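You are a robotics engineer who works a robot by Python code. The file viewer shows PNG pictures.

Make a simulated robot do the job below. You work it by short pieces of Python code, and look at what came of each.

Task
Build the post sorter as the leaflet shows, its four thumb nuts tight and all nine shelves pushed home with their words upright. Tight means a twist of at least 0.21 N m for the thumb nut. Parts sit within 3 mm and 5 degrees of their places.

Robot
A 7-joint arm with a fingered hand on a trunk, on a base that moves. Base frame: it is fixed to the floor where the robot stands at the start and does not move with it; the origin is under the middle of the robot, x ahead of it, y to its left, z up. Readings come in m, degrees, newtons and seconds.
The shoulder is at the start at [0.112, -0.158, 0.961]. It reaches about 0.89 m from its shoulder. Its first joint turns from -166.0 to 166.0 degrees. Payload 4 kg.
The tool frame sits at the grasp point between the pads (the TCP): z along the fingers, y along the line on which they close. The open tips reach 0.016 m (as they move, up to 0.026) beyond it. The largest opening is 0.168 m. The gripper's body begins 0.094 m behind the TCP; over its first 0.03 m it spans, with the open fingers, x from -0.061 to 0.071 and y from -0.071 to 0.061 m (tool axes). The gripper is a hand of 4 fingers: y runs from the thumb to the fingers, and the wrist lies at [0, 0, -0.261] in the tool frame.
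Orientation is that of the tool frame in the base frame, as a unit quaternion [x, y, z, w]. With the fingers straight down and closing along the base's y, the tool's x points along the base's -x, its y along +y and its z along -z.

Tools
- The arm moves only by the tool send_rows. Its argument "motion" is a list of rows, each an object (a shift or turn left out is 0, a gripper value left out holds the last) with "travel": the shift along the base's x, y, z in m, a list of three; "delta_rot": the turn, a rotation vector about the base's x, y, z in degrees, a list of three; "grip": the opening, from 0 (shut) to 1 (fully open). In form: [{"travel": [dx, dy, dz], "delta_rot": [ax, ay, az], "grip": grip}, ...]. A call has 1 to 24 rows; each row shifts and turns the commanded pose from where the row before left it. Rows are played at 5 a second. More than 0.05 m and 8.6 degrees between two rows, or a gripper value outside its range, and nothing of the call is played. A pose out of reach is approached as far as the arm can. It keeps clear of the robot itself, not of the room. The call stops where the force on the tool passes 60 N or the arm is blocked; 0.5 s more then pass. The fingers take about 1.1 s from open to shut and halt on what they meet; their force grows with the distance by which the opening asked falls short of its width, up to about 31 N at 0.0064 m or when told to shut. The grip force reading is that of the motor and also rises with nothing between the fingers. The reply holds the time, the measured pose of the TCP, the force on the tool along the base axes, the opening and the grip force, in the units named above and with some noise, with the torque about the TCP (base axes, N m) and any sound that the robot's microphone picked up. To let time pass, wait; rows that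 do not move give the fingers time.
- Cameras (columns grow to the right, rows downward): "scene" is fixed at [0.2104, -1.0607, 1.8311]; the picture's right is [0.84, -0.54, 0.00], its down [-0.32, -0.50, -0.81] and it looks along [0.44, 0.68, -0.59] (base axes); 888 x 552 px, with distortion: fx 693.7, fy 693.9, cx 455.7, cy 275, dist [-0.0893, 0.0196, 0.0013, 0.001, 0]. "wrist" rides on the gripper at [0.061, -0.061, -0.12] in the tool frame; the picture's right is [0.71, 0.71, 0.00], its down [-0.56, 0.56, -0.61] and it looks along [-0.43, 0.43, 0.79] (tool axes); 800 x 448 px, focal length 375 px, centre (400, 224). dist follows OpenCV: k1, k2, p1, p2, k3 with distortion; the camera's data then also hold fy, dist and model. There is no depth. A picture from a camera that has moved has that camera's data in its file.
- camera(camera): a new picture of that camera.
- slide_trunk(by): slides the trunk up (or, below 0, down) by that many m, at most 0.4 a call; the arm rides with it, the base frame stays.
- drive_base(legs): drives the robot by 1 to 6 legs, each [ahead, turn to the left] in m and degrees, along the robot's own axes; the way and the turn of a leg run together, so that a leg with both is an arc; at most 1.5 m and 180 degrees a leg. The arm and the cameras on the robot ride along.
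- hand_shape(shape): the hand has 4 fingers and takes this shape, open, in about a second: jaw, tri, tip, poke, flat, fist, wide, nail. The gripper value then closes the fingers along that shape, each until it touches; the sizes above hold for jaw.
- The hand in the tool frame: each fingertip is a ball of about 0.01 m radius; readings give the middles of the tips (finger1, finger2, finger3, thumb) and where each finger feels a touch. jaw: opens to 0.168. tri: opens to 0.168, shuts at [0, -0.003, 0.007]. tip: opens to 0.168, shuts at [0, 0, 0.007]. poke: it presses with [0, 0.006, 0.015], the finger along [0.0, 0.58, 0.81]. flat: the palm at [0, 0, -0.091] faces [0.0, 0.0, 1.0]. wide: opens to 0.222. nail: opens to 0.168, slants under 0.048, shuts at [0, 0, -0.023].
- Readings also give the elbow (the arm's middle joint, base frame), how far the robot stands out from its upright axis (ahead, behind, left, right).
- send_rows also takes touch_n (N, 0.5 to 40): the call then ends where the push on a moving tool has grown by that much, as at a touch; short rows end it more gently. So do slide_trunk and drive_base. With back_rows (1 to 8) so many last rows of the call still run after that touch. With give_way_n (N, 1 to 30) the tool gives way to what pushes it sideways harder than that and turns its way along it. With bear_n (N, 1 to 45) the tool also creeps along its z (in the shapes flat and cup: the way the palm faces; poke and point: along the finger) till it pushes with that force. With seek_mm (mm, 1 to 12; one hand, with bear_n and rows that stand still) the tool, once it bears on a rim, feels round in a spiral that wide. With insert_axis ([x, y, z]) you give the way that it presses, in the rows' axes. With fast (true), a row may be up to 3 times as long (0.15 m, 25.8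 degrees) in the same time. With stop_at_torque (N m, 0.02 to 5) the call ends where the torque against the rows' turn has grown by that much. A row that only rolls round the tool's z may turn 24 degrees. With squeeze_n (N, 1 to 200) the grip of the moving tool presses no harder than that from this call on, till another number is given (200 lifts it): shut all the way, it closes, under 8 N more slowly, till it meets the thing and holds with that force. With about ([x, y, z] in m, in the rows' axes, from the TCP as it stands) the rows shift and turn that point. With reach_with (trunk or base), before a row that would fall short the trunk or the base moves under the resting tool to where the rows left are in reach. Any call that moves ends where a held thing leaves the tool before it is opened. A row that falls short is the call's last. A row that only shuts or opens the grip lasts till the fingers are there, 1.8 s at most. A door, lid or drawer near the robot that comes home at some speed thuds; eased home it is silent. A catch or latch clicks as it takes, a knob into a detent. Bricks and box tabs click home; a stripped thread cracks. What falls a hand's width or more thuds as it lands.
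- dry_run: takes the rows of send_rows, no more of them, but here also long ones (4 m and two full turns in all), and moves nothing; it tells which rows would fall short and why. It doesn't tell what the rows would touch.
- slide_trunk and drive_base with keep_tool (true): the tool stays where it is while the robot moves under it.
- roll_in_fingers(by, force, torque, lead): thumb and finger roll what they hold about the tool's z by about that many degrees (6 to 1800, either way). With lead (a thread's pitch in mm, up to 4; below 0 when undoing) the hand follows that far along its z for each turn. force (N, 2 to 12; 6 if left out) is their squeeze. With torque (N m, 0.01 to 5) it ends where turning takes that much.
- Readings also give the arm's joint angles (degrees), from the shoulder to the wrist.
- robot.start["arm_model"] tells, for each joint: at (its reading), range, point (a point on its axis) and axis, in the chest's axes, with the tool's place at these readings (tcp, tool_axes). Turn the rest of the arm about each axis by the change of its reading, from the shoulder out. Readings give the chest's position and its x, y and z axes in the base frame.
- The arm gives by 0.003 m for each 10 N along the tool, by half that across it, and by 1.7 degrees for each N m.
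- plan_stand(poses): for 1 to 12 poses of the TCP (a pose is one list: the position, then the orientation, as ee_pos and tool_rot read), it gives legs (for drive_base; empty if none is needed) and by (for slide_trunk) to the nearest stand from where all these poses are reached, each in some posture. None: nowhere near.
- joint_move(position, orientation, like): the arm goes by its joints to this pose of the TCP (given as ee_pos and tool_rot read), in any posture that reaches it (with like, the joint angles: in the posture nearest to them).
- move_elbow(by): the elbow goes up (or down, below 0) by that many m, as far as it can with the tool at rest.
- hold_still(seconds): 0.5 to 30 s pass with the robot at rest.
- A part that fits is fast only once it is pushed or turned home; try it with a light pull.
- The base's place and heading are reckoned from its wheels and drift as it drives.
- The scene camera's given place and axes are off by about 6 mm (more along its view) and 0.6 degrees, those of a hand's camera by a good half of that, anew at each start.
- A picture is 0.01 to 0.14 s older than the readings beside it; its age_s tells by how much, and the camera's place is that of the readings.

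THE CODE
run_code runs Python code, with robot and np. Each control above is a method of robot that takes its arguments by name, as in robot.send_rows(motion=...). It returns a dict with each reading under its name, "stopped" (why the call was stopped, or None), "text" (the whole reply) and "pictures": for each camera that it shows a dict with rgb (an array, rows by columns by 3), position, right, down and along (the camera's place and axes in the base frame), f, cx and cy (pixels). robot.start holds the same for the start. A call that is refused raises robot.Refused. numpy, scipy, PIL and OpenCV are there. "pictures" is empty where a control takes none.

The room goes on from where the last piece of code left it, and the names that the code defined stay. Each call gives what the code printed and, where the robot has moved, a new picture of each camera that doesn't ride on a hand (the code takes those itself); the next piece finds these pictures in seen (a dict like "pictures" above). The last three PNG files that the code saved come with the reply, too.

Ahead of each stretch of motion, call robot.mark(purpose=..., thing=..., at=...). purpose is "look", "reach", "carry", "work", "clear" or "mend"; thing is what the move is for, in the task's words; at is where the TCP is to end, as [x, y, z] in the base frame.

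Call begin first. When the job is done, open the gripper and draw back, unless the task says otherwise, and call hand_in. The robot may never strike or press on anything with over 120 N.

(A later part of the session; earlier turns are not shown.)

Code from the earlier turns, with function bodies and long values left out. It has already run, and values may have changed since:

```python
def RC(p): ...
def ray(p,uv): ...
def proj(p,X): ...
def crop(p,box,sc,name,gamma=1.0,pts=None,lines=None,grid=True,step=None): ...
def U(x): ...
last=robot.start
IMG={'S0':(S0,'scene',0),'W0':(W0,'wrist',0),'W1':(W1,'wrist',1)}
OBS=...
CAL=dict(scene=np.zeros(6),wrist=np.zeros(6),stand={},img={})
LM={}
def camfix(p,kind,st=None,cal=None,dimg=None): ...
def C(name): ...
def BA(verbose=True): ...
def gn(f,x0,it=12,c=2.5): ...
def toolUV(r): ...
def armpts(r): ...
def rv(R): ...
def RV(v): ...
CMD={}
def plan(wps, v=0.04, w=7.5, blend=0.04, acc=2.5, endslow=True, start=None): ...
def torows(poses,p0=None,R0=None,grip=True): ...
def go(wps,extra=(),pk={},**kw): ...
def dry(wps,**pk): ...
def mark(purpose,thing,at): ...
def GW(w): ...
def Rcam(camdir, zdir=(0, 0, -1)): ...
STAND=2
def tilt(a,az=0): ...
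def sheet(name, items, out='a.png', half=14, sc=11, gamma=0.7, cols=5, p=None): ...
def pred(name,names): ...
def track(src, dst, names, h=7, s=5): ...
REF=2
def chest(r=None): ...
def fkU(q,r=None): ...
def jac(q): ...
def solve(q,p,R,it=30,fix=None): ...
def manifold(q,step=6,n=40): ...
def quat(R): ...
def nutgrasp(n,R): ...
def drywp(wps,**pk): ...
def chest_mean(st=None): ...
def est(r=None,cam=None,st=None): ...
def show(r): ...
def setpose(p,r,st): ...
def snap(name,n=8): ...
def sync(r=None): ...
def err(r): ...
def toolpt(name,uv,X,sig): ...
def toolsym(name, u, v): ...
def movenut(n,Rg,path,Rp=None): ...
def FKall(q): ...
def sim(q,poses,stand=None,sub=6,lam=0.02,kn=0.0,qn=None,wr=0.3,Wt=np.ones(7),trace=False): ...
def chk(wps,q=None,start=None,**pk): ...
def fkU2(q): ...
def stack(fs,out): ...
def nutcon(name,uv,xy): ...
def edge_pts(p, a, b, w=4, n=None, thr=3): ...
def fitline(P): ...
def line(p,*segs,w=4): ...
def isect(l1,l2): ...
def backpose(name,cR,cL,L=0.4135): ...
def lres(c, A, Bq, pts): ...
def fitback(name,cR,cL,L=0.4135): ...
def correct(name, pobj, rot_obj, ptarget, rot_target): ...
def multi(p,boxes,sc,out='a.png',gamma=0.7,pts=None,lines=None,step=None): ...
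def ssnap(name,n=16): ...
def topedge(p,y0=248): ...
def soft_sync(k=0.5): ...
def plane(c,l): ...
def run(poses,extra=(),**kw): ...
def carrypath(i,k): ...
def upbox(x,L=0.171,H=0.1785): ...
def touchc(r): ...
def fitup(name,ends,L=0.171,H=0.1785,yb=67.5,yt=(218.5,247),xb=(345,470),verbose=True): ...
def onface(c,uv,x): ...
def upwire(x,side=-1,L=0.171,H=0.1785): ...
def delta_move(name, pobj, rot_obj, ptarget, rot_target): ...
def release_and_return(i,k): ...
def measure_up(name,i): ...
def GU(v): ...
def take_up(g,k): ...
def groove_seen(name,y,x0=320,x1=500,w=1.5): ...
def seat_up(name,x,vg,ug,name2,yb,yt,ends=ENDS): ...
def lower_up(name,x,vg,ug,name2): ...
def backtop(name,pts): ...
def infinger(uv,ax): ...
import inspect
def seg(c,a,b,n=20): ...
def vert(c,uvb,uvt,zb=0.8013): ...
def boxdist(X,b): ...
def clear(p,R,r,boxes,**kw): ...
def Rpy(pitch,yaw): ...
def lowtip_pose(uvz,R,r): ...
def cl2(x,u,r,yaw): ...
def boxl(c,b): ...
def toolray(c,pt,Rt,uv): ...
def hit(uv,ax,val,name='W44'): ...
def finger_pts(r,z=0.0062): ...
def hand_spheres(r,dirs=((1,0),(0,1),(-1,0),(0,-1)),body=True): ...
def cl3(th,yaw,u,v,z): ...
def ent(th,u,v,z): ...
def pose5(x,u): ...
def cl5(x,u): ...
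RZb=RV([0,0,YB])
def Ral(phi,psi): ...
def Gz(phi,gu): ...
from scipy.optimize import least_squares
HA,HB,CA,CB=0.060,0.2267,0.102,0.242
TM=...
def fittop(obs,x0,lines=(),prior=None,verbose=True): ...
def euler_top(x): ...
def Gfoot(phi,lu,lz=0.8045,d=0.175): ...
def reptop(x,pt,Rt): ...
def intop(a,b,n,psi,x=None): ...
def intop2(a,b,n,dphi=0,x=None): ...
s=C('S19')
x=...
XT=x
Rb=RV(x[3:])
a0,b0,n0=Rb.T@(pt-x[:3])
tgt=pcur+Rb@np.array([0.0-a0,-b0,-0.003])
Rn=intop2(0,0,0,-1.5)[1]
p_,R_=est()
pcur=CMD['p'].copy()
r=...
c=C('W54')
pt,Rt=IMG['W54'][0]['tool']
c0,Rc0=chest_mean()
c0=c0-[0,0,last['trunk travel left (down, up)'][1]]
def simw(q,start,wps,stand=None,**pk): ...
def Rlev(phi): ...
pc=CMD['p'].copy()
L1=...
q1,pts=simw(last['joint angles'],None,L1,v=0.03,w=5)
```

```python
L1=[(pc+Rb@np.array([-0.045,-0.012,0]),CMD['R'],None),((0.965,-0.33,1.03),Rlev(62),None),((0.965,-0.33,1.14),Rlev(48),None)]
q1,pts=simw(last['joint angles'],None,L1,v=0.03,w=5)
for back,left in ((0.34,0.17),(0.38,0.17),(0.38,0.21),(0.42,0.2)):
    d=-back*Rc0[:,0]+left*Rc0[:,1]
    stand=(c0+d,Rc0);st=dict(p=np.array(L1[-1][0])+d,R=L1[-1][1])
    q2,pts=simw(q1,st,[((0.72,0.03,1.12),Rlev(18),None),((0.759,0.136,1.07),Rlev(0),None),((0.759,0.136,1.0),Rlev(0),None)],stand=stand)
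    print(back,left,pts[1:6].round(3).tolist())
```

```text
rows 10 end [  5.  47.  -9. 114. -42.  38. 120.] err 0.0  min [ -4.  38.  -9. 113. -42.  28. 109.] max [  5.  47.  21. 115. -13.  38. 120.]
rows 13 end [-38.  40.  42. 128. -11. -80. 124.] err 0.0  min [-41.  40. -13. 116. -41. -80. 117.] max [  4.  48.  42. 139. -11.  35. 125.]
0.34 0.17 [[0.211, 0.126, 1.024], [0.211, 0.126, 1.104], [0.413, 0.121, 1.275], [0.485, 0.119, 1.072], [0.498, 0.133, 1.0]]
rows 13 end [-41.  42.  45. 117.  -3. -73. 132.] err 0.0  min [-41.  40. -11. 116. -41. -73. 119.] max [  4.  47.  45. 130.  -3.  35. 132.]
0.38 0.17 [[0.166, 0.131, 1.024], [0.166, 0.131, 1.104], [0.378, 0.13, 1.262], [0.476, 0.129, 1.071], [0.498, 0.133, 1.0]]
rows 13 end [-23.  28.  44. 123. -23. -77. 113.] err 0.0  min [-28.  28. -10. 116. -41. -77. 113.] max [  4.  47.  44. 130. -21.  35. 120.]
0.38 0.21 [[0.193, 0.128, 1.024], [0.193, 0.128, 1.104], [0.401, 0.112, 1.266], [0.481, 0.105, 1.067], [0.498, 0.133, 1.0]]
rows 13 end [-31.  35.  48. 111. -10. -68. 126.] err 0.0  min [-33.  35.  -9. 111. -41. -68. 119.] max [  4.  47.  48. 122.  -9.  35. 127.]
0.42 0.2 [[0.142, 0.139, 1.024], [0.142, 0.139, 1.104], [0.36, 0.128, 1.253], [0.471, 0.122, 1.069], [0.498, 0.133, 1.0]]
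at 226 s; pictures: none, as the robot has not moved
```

```python
mark('carry','top',L1[-1][0])
r=go(L1,pk=dict(v=0.028,w=5,acc=3),extra=[{},{}])
print(r['fingertips'],r.get('touch'))
snap('W55');ssnap('S20');c=C('W55');s=C('S20');pt,Rt=IMG['W55'][0]['tool']
crop(c,(0,0,800,448),2,'a.png',0.6)
```

```text
t 229.1 stop None uvz [ 0.9666 -0.3289  1.1399] F [ 0.3  0.7 -8.2] T [-0.02  0.04  0.01] w 0.0395 gf 30.6 q [5.6, 45.8, -8.9, 113.7, -41.4, 37.9, 120.2] chest z 1.1028
   est [ 0.9667 -0.3289  1.1404] est-cmd mm [1.7 1.1 0.4] deg [-0.1   0.19  0.26]
   >> ['mean force: [0.18, 0.26, -7.79]', 'touch: [[0.0143, 0.0045, 0.0017], [0.0046, 0.0194, 0.0026], [-0.0199, -0.0039, 0.0028], [-0.0035, -0.0156, 0.0021]]', "joints allow a turn about the tool's z of: [50.0, -290.0]"]
[[0.0176, 0.0006, 0.0023], [0.0, 0.0245, 0.0035], [-0.024, -0.0005, 0.004], [-0.0007, -0.0193, 0.0014]] [[0.0143, 0.0045, 0.0017], [0.0046, 0.0194, 0.0026], [-0.0199, -0.0039, 0.0028], [-0.0035, -0.0156, 0.0021]]
at 229 s; pictures: scene, a.png
```

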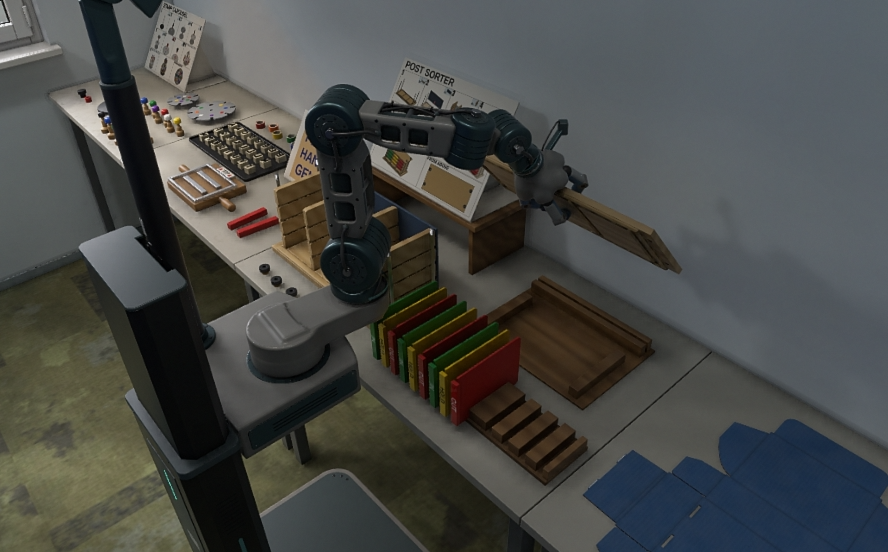

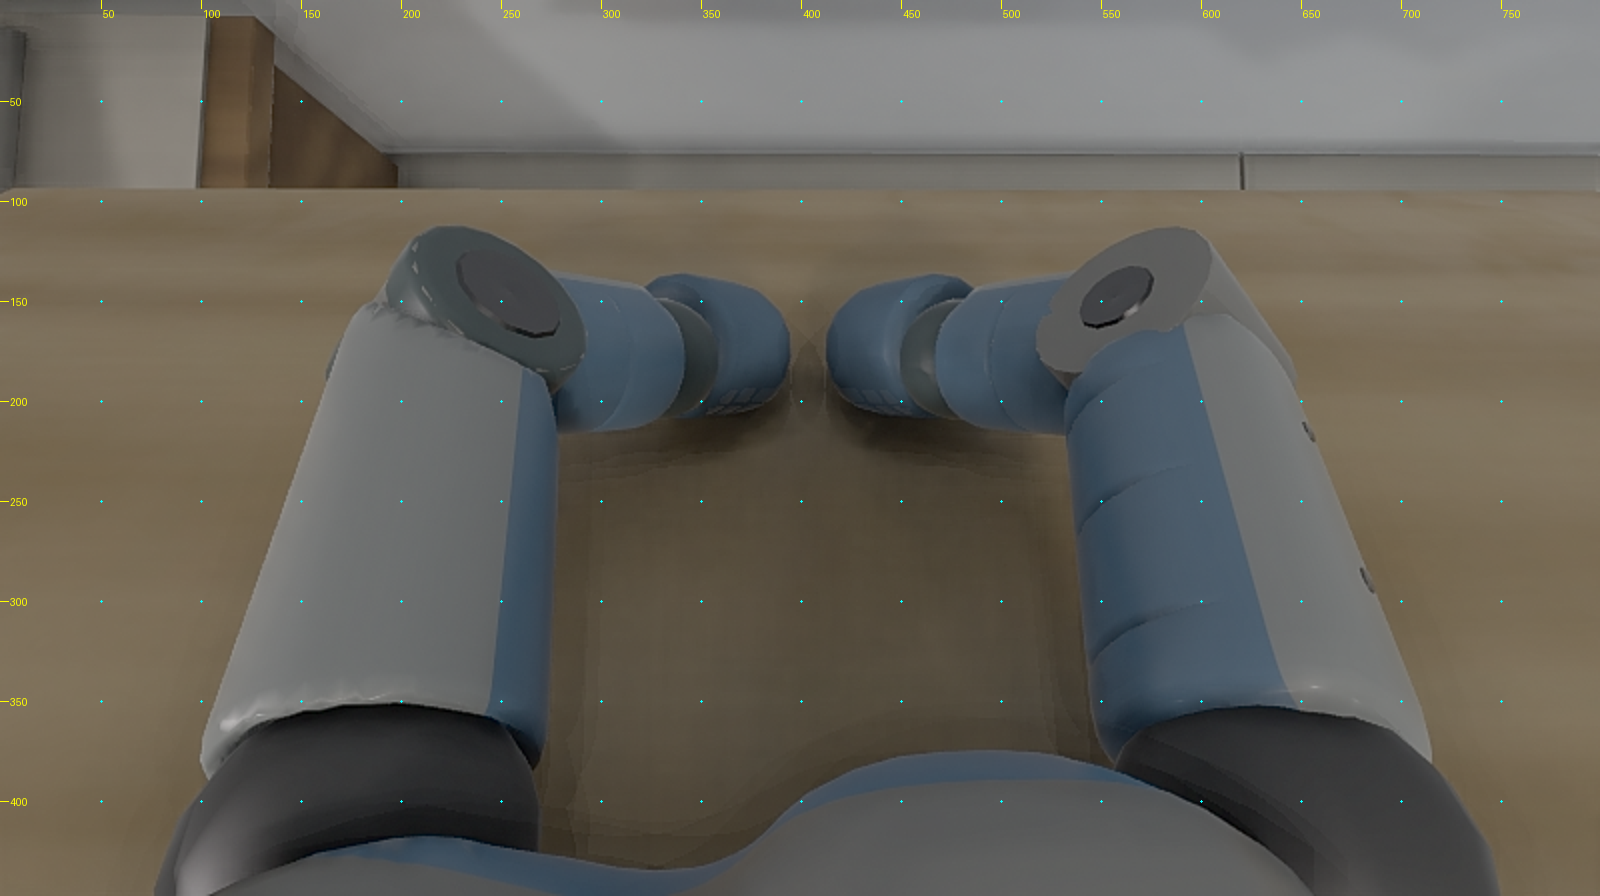

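```python
mark('carry','top',(0.586,-0.163,1.14))
r=robot.drive_base(legs=[[-0.2144,-48.2],[-0.2144,48.2]]);STAND+=1;show(r);sync();err(r)
print(r['text'])
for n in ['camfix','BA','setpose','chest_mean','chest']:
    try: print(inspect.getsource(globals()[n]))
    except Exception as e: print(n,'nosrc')
print(CAL.keys(),STAND,REF)
```

```text
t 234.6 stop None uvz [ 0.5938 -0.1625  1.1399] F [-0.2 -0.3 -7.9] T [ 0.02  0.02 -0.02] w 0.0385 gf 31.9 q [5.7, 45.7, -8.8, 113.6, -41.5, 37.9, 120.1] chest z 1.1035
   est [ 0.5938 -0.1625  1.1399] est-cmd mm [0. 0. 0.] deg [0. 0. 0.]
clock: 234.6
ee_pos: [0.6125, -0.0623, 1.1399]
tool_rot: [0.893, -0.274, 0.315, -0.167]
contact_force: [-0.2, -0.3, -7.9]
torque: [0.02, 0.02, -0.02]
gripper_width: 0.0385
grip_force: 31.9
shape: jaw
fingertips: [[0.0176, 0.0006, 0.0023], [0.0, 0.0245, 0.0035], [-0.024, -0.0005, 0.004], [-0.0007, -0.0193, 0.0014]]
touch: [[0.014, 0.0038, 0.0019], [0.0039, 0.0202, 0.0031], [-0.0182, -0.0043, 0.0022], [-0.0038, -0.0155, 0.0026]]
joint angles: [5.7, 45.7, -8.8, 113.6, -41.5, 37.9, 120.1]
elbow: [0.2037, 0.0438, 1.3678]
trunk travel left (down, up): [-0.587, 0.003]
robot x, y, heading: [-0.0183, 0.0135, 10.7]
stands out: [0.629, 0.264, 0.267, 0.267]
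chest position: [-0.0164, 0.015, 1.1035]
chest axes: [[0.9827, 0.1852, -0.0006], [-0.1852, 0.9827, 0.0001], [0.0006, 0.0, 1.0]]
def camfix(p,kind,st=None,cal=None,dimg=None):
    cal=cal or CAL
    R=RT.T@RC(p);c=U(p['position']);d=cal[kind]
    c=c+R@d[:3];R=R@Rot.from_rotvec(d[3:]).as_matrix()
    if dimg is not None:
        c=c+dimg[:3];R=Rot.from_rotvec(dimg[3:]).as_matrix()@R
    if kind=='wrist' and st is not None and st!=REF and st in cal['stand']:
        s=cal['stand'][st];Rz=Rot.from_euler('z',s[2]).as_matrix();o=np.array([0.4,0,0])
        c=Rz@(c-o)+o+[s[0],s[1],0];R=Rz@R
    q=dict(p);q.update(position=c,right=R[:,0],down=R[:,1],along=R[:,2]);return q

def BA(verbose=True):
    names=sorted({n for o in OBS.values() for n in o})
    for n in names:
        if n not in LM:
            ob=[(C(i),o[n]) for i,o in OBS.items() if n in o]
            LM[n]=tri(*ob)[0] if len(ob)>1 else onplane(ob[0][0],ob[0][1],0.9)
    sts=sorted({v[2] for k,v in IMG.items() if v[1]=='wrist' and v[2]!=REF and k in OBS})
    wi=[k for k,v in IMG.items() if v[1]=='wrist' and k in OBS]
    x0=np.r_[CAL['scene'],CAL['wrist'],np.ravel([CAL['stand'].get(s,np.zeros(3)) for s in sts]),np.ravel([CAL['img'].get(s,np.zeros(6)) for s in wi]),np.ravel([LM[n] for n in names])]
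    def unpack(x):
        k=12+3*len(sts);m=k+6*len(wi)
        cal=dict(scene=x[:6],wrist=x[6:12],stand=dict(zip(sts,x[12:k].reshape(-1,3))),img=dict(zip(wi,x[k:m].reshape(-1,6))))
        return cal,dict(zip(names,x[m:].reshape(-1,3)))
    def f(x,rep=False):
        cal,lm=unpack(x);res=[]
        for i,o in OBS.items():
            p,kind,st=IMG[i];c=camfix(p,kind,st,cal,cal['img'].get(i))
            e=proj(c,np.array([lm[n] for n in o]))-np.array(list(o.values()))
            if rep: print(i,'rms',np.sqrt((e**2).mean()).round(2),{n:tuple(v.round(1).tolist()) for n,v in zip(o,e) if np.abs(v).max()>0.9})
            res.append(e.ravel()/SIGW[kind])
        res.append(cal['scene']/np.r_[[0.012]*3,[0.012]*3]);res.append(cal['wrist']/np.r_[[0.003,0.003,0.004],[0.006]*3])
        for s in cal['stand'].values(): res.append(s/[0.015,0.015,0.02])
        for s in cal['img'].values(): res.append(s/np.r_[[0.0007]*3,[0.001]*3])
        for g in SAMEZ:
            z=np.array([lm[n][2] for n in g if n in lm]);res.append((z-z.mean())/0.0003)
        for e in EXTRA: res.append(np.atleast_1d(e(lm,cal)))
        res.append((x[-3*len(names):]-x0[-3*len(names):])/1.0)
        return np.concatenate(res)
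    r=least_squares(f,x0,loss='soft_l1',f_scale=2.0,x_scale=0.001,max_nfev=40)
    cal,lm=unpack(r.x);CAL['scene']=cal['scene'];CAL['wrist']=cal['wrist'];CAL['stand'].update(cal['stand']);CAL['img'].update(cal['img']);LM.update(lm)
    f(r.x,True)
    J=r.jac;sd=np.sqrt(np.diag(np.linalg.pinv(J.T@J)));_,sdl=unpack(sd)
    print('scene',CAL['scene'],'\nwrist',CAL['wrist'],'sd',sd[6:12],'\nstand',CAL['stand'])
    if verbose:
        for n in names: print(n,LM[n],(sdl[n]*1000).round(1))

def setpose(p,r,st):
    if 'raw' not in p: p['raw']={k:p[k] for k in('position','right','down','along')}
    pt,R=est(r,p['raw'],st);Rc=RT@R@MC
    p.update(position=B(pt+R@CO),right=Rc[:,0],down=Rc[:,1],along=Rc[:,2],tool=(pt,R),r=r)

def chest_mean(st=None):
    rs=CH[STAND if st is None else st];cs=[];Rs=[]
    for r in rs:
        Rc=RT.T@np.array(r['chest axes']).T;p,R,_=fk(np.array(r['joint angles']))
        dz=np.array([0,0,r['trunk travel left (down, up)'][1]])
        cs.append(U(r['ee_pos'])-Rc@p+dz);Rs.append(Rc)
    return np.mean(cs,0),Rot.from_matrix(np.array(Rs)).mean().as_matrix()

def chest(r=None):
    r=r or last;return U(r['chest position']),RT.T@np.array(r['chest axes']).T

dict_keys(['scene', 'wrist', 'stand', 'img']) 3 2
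at 235 s; pictures: scene
```

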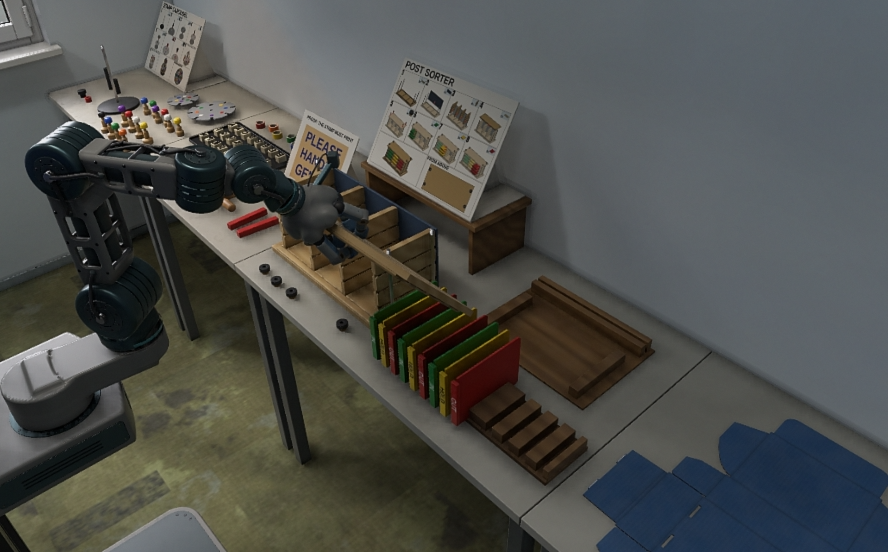

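```python
robot.hold_still(seconds=0.5) if False else None
snap('W56');ssnap('S21');c=C('W56');s=C('S21')
names=[n for n in LM if n not in('hBL','hBR','hFL','hFR','tBL','tBR','tFR','bkL','bkR','N2','N3','N4','N4g')]
P=np.array([LM[n] for n in names]);vis=((P-c['position'])@RC(c))[:,2]>0.05
print({n:proj(c,LM[n]).round(1).tolist() for n,v in zip(names,vis) if v})
crop(c,(0,0,800,448),2,'a.png',0.6,pts=proj(c,P[vis]))
crop(s,(250,130,520,340),5.5,'b.png',0.7)
```

```text
{'N1': [280.5, 211.0], 'hold': [441.9, -119.6], 'leg': [331.5, -48.3], 'lfR': [295.0, -174.4], 'ln1': [250.7, -215.0], 'ln2': [234.8, -290.4], 'rBL': [-288.5, -92.3], 'rBR': [312.7, -86.2], 'rFL': [-309.6, 60.7], 'rFR': [308.3, 67.8], 'sh1': [396.0, 35.6], 'sh4': [491.9, 38.2], 'sh7': [586.6, 39.9], 'stF': [315.4, -165.0], 'iA_L': [21.1, 29.0], 'iA_R': [111.4, 30.0], 'iB_L': [126.6, 30.2], 'iB_R': [216.4, 31.1], 'iC_L': [231.4, 31.4], 'iC_R': [321.3, 32.6]}
at 235 s; pictures: a.png, b.png
```

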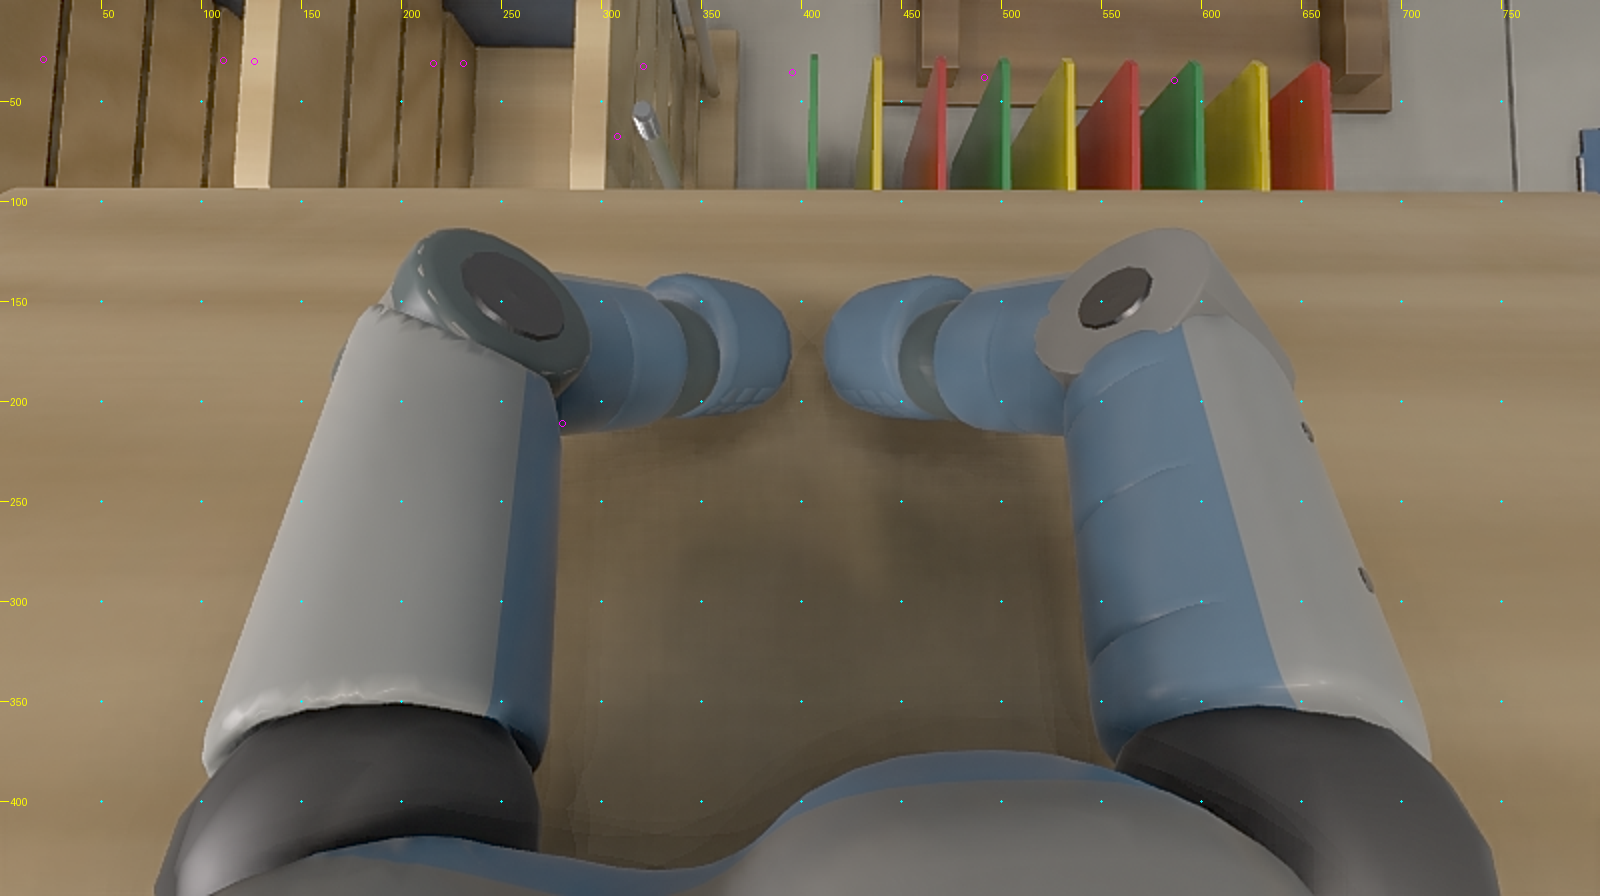

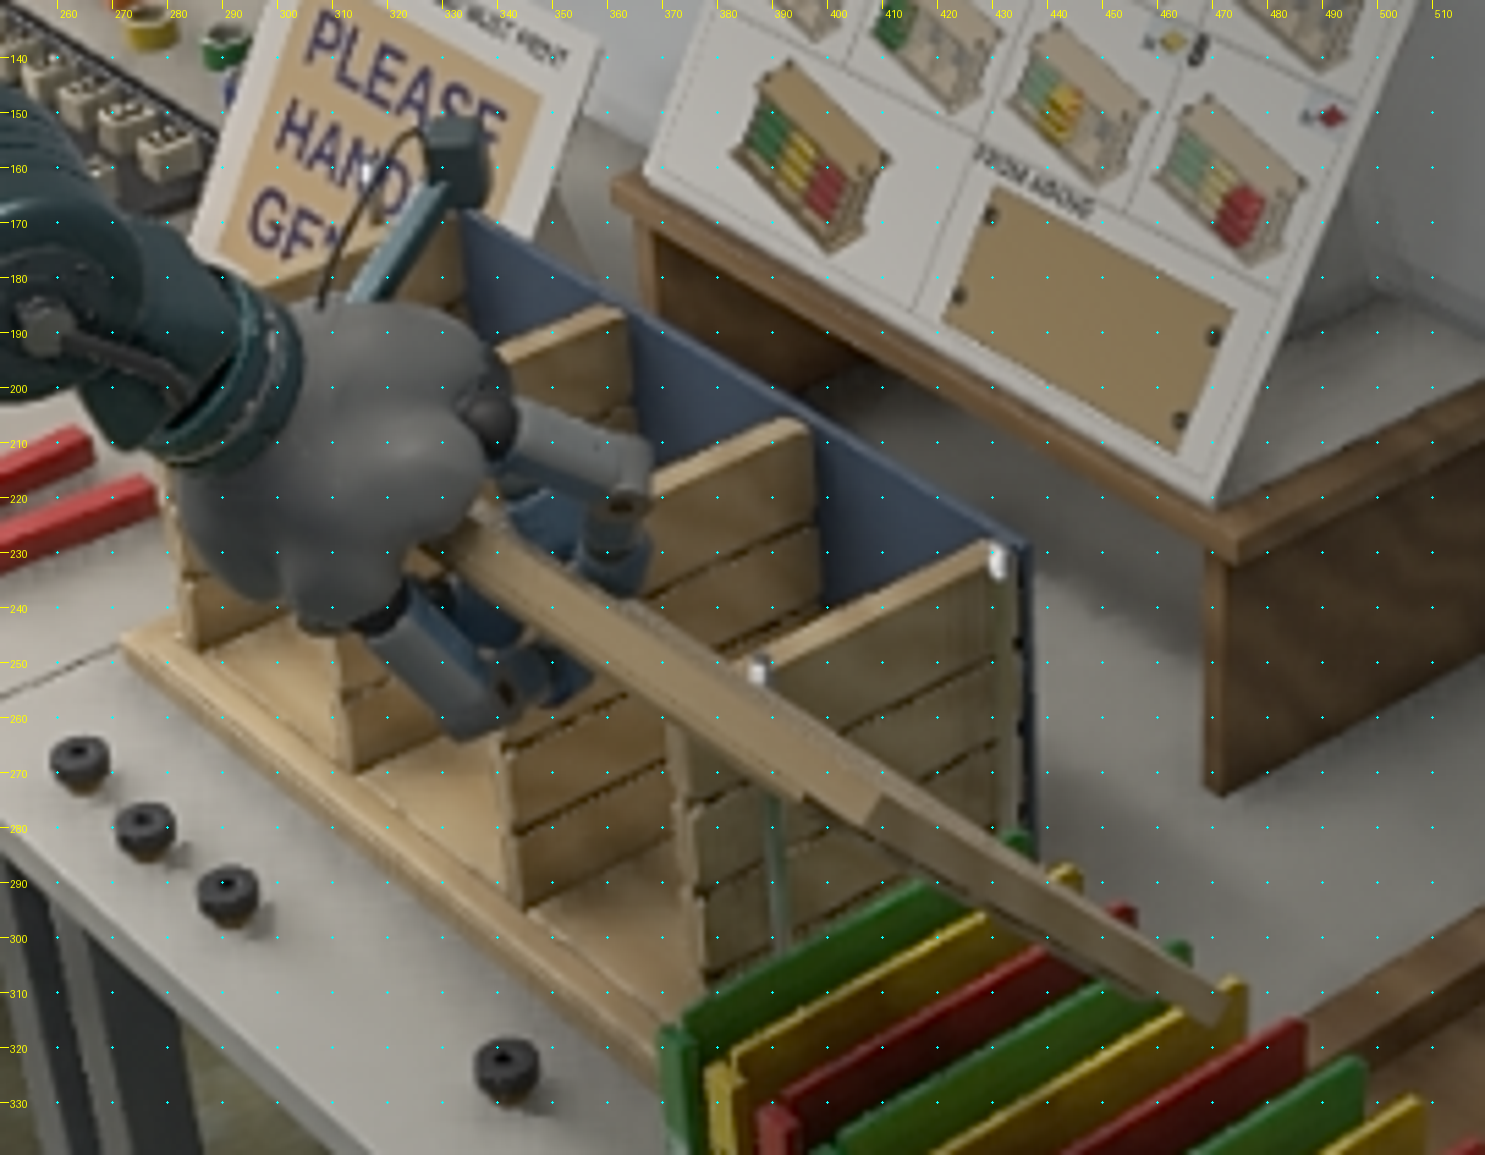

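```python
multi(c,[(305,40,340,75),(390,15,425,50),(485,15,520,50),(578,15,613,50)],11,'a.png',gamma=0.7,step=5)
print({k:LM[k].round(4).tolist() for k in ('sh1','sh4','sh7','rFR','leg','stF','lfR','ln1','ln2','hold')})
print({i:{n:o[n] for n in o if n in('sh1','sh4','sh7')} for i,o in OBS.items() if 'sh1' in o})
```

```text
{'sh1': [0.7868, -0.1529, 0.9329], 'sh4': [0.7863, -0.2469, 0.9329], 'sh7': [0.7869, -0.3396, 0.9329], 'rFR': [0.7095, -0.0913, 1.0202], 'leg': [0.9808, -0.0591, 0.8011], 'stF': [0.9758, -0.0707, 0.9501], 'lfR': [0.9785, -0.0523, 0.9556], 'ln1': [0.9905, -0.0182, 0.9773], 'ln2': [1.0104, -0.018, 1.0118], 'hold': [1.0548, -0.205, 0.8331]}
{'S0': {'sh1': (435.5, 281.3), 'sh4': (464.5, 301.3), 'sh7': (496, 322.5)}, 'W1': {'sh1': (456, 199), 'sh4': (401.5, 147.5), 'sh7': (335, 86)}}
at 235 s; pictures: a.png
```

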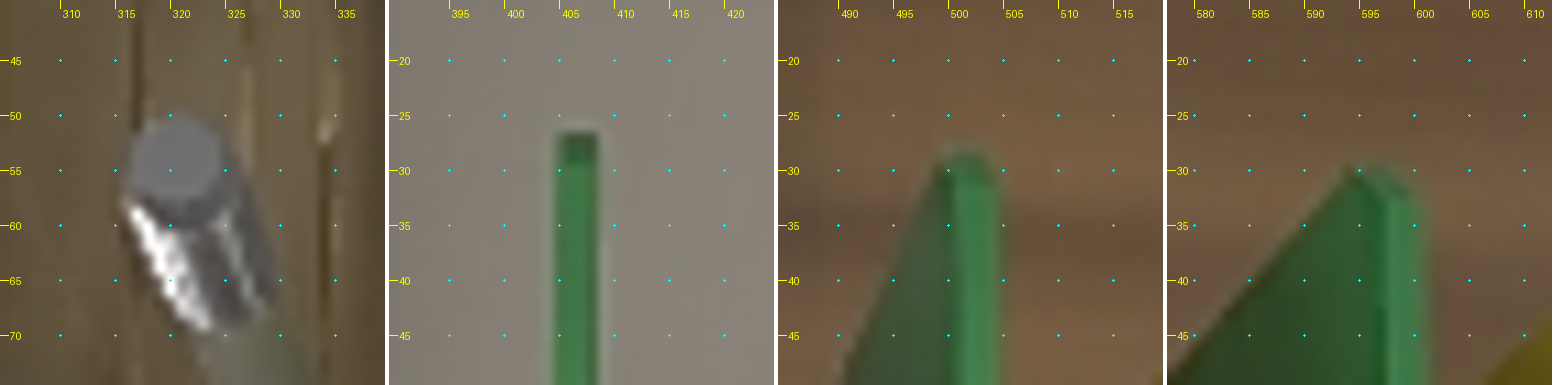

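```python
def fitstand(obs,lines=()):
    def f(s_):
        CAL['stand'][STAND]=s_;e=[]
        for name,X,uv,w in obs: e+=list(w*(proj(C(name),np.array(LM[X] if isinstance(X,str) else X))-uv))
        for name,A,Bp,uvs,w in lines:
            cc=C(name);nn=np.cross(np.array(A)-cc['position'],np.array(Bp)-cc['position']);nn/=np.linalg.norm(nn);e+=list(w*(ray(cc,np.array(uvs,float))@nn)*cc['f'])
        return np.array(e)
    o=least_squares(f,CAL['stand'].get(STAND,np.zeros(3)),x_scale=0.001);CAL['stand'][STAND]=o.x
    print('stand',o.x[:2].round(4),np.degrees(o.x[2]).round(2),'res',o.fun.round(1))
def toW(p,R=None,st=None):
    s_=CAL['stand'].get(STAND if st is None else st,np.zeros(3));Rz=RV([0,0,np.degrees(s_[2])]);o=np.array([0.4,0,0])
    q=Rz@(np.array(p)-o)+o+[s_[0],s_[1],0];return q if R is None else (q,Rz@R)
def toS(p,R=None):
    s_=CAL['stand'].get(STAND,np.zeros(3));Rz=RV([0,0,np.degrees(s_[2])]);o=np.array([0.4,0,0])
    q=Rz.T@(np.array(p)-o-[s_[0],s_[1],0])+o;return q if R is None else (q,Rz.T@R)
def toolW(name): return toW(*IMG[name][0]['tool'],st=IMG[name][2])
def wS(wps): return [toS(w[0],w[1])+(w[2] if len(w)>2 else None,) for w in wps]
OB3=[('W56',(0.7093,-0.0912,1.0203),(320.3,53.8),1.5),('W56','sh1',(406.7,28),0.5),('W56','sh4',(502,29.8),0.5),('W56','sh7',(597.3,31.3),0.5),('W56',(0.8377,-0.5369,0.8045),(695,54),0.5)]
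fitstand(OB3)
c=C('W56');pt,Rt=toolW('W56');print(pt,rv(Rt@Rlev(48).T))
c0,Rc0=chest_mean();c0=c0-[0,0,last['trunk travel left (down, up)'][1]]
L2=wS([((0.70,0.0,1.135),Rlev(22)),((0.745,0.125,1.09),Rlev(3)),((0.759,0.1363,1.06),Rlev(0))])
q,pts=simw(last['joint angles'],None,L2,v=0.03,w=5)
for p,R,g in plan(L2,v=0.03,w=5): print(p.round(3),'lowest rear',(p+R@np.array([-0.011/2**.5,0.011/2**.5,0.11])).round(3))
```

```text
stand [-0.0117  0.0057] 0.53 res [ 0.4  0.2 -0.4 -1.1 -0.2 -0.3 -0.6  0.2 -0.7  0.7]
[ 0.5834 -0.155   1.14  ] [-0.0521  0.2043  1.328 ]
rows 15 end [-40.  41.  34. 119.  -0. -63. 135.] err 0.0  min [-40.  40. -10. 115. -41. -63. 119.] max [  5.  46.  34. 130.  -0.  36. 135.]
[ 0.599 -0.155  1.14 ] lowest rear [ 0.666 -0.154  1.052]
[ 0.612 -0.139  1.139] lowest rear [ 0.683 -0.138  1.055]
[ 0.629 -0.117  1.138] lowest rear [ 0.705 -0.116  1.059]
[ 0.646 -0.094  1.138] lowest rear [ 0.728 -0.093  1.063]
[ 0.663 -0.072  1.137] lowest rear [ 0.75  -0.071  1.068]
[ 0.68  -0.05   1.136] lowest rear [ 0.771 -0.049  1.073]
[ 0.697 -0.027  1.135] lowest rear [ 0.792 -0.027  1.078]
[ 0.711 -0.004  1.131] lowest rear [ 0.81  -0.003  1.081]
[0.722 0.021 1.124] lowest rear [0.824 0.021 1.081]
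[0.732 0.046 1.115] lowest rear [0.836 0.046 1.079]
[0.741 0.071 1.106] lowest rear [0.848 0.071 1.077]
[0.75  0.096 1.097] lowest rear [0.859 0.096 1.075]
[0.76  0.117 1.084] lowest rear [0.87  0.117 1.068]
[0.768 0.124 1.068] lowest rear [0.878 0.124 1.055]
[0.772 0.127 1.06 ] lowest rear [0.882 0.127 1.049]
at 235 s; pictures: none, as the robot has not moved
```

```python
L2[-1]=wS([((0.759,0.1363,1.05),Rlev(0))])[0]
mark('carry','top',L2[-1][0])
r=go(L2,pk=dict(v=0.028,w=4.5,acc=3),extra=[{}])
print(r['fingertips'],r.get('touch'))
snap('W57');ssnap('S22',32);c=C('W57');s=C('S22');pt,Rt=toolW('W57');print(pt,rv(Rt@Rlev(0).T))
crop(c,(0,0,800,448),2,'a.png',0.6)
crop(s,(250,130,470,310),7,'b.png',0.7)
```

```text
t 239.3 stop None uvz [0.7716 0.1276 1.0496] F [ 0.2  0.4 -8.1] T [-0.02  0.04  0.01] w 0.0383 gf 30.8 q [-40.1, 41.2, 36.2, 118.3, 0.3, -64.5, 135.3] chest z 1.1035
   est [0.772  0.1272 1.0498] est-cmd mm [ 0.1  0.1 -0.2] deg [ 0.    0.08 -0.14]
   >> ['touch: [[0.0141, 0.0039, 0.0018], [0.0043, 0.0197, 0.0034], [-0.0187, -0.004, 0.0028], [-0.0035, -0.0131, 0.0029]]', "joints allow a turn about the tool's z of: [50.0, -360.0]"]
[[0.0176, 0.0006, 0.0023], [0.0, 0.0245, 0.0035], [-0.024, -0.0005, 0.004], [0.0, -0.0181, 0.0031]] [[0.0141, 0.0039, 0.0018], [0.0043, 0.0197, 0.0034], [-0.0187, -0.004, 0.0028], [-0.0035, -0.0131, 0.0029]]
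[0.7591 0.1363 1.0499] [ 0.0445  0.1427 -0.1361]
at 239 s; pictures: scene, a.png, b.png
```

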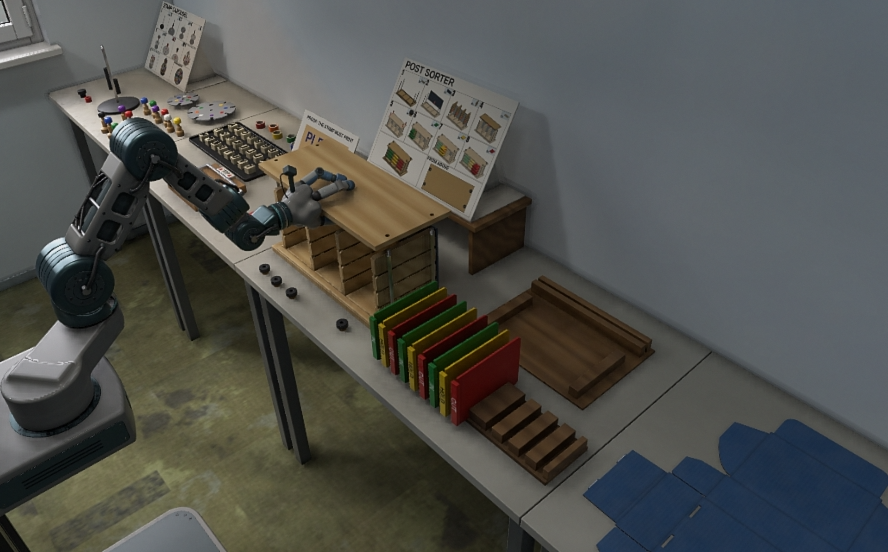

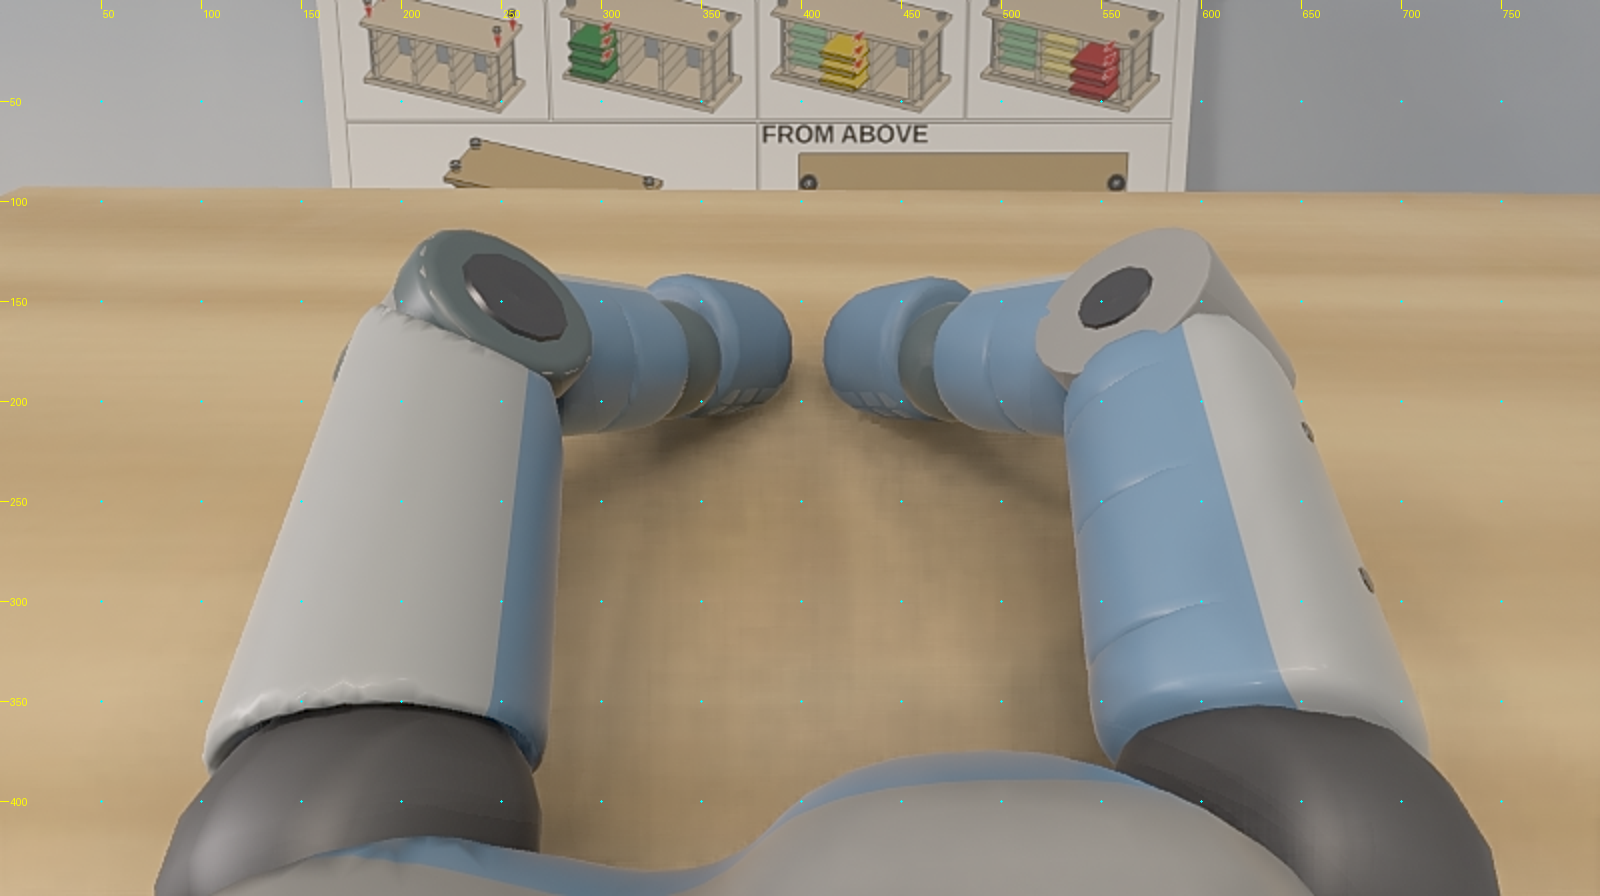

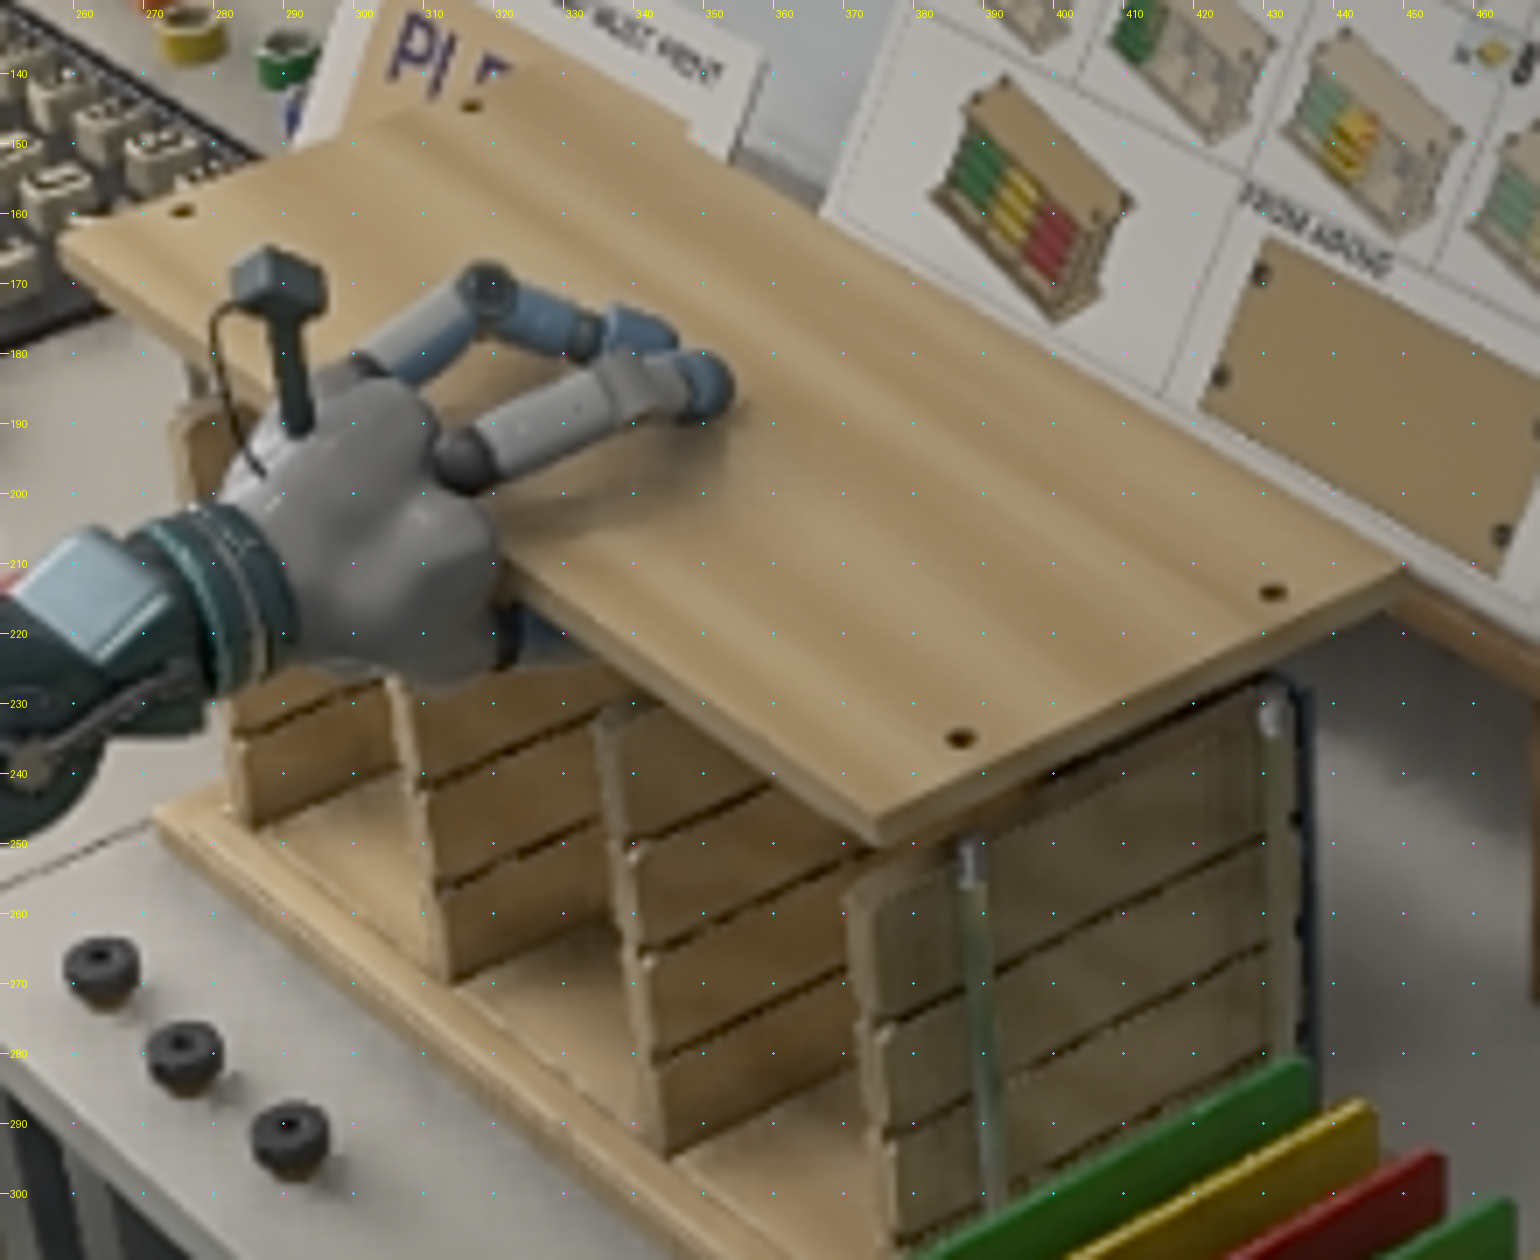

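```python
def blob(p,uv,h=4,dark=True):
    g=p['rgb'].sum(2)/3;u,v=np.round(uv).astype(int)
    for it in range(2):
        w=g[v-h:v+h+1,u-h-1:u+h+2];ring=np.r_[w[0],w[-1],w[:,0],w[:,-1]];bg=np.median(ring)
        d=(bg-w) if dark else (w-bg);d=np.clip(d-0.15*d.max(),0,None);yy,xx=np.mgrid[v-h:v+h+1,u-h-1:u+h+2]
        o=np.array([(d*xx).sum(),(d*yy).sum()])/d.sum();u,v=np.round(o).astype(int)
    return o
H22={n:blob(s,uv,3) for n,uv in dict(hFL=(275.6,159.6),hBL=(317,144.6),hBR=(431.3,214.2),hFR=(386.8,235.1)).items()};print(H22)
print({i:{n:o[n] for n in o if n[0]=='r'} for i,o in OBS.items() if any(n[0]=='r' for n in o)})
print([k for k in IMG if k[0]=='S'])
RODS=dict(hFL=(0.7039,0.3618,1.0203),hFR=(0.7093,-0.0912,1.0203),hBL=(0.8236,0.3633,1.0203),hBR=(0.8291,-0.0897,1.0203))
s0=C('S0')
multi(s0,[(int(u)-9,int(v)-8,int(u)+9,int(v)+16) for u,v in [proj(s0,np.array(RODS[n])) for n in RODS]],20,'a.png',gamma=0.7,pts=proj(s0,np.array(list(RODS.values()))),step=5)
multi(s,[(int(u)-9,int(v)-8,int(u)+9,int(v)+8) for u,v in H22.values()],20,'b.png',gamma=0.7,pts=np.array(list(H22.values())),step=5)
```

```text
{'hFL': array([273.8064, 157.8544]), 'hBL': array([316.984 , 144.6522]), 'hBR': array([431.3922, 214.2762]), 'hFR': array([386.8292, 235.0963])}
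{'S0': {'rFR': (387.6, 249.3), 'rBR': (430.7, 228.7), 'rFL': (276, 174.3), 'rBL': (315.5, 159.5)}, 'W1': {'rFR': (566.3, 239.5), 'rBR': (471.4, 296.5)}, 'W3': {'rBR': (70.8, 64.8), 'rBL': (730.5, 53.8)}, 'W2': {'rBR': (np.float64(444.96), np.float64(312.35))}, 'W11': {'rBR': (17.5, 308.8)}}
['S0', 'S1', 'S2', 'S3', 'S4', 'S5', 'S6', 'S7', 'S8', 'S9', 'S10', 'S11', 'S12', 'S13', 'S14', 'S15', 'S16', 'S17', 'S18', 'S19', 'S20', 'S21', 'S22']
at 239 s; pictures: a.png, b.png
```

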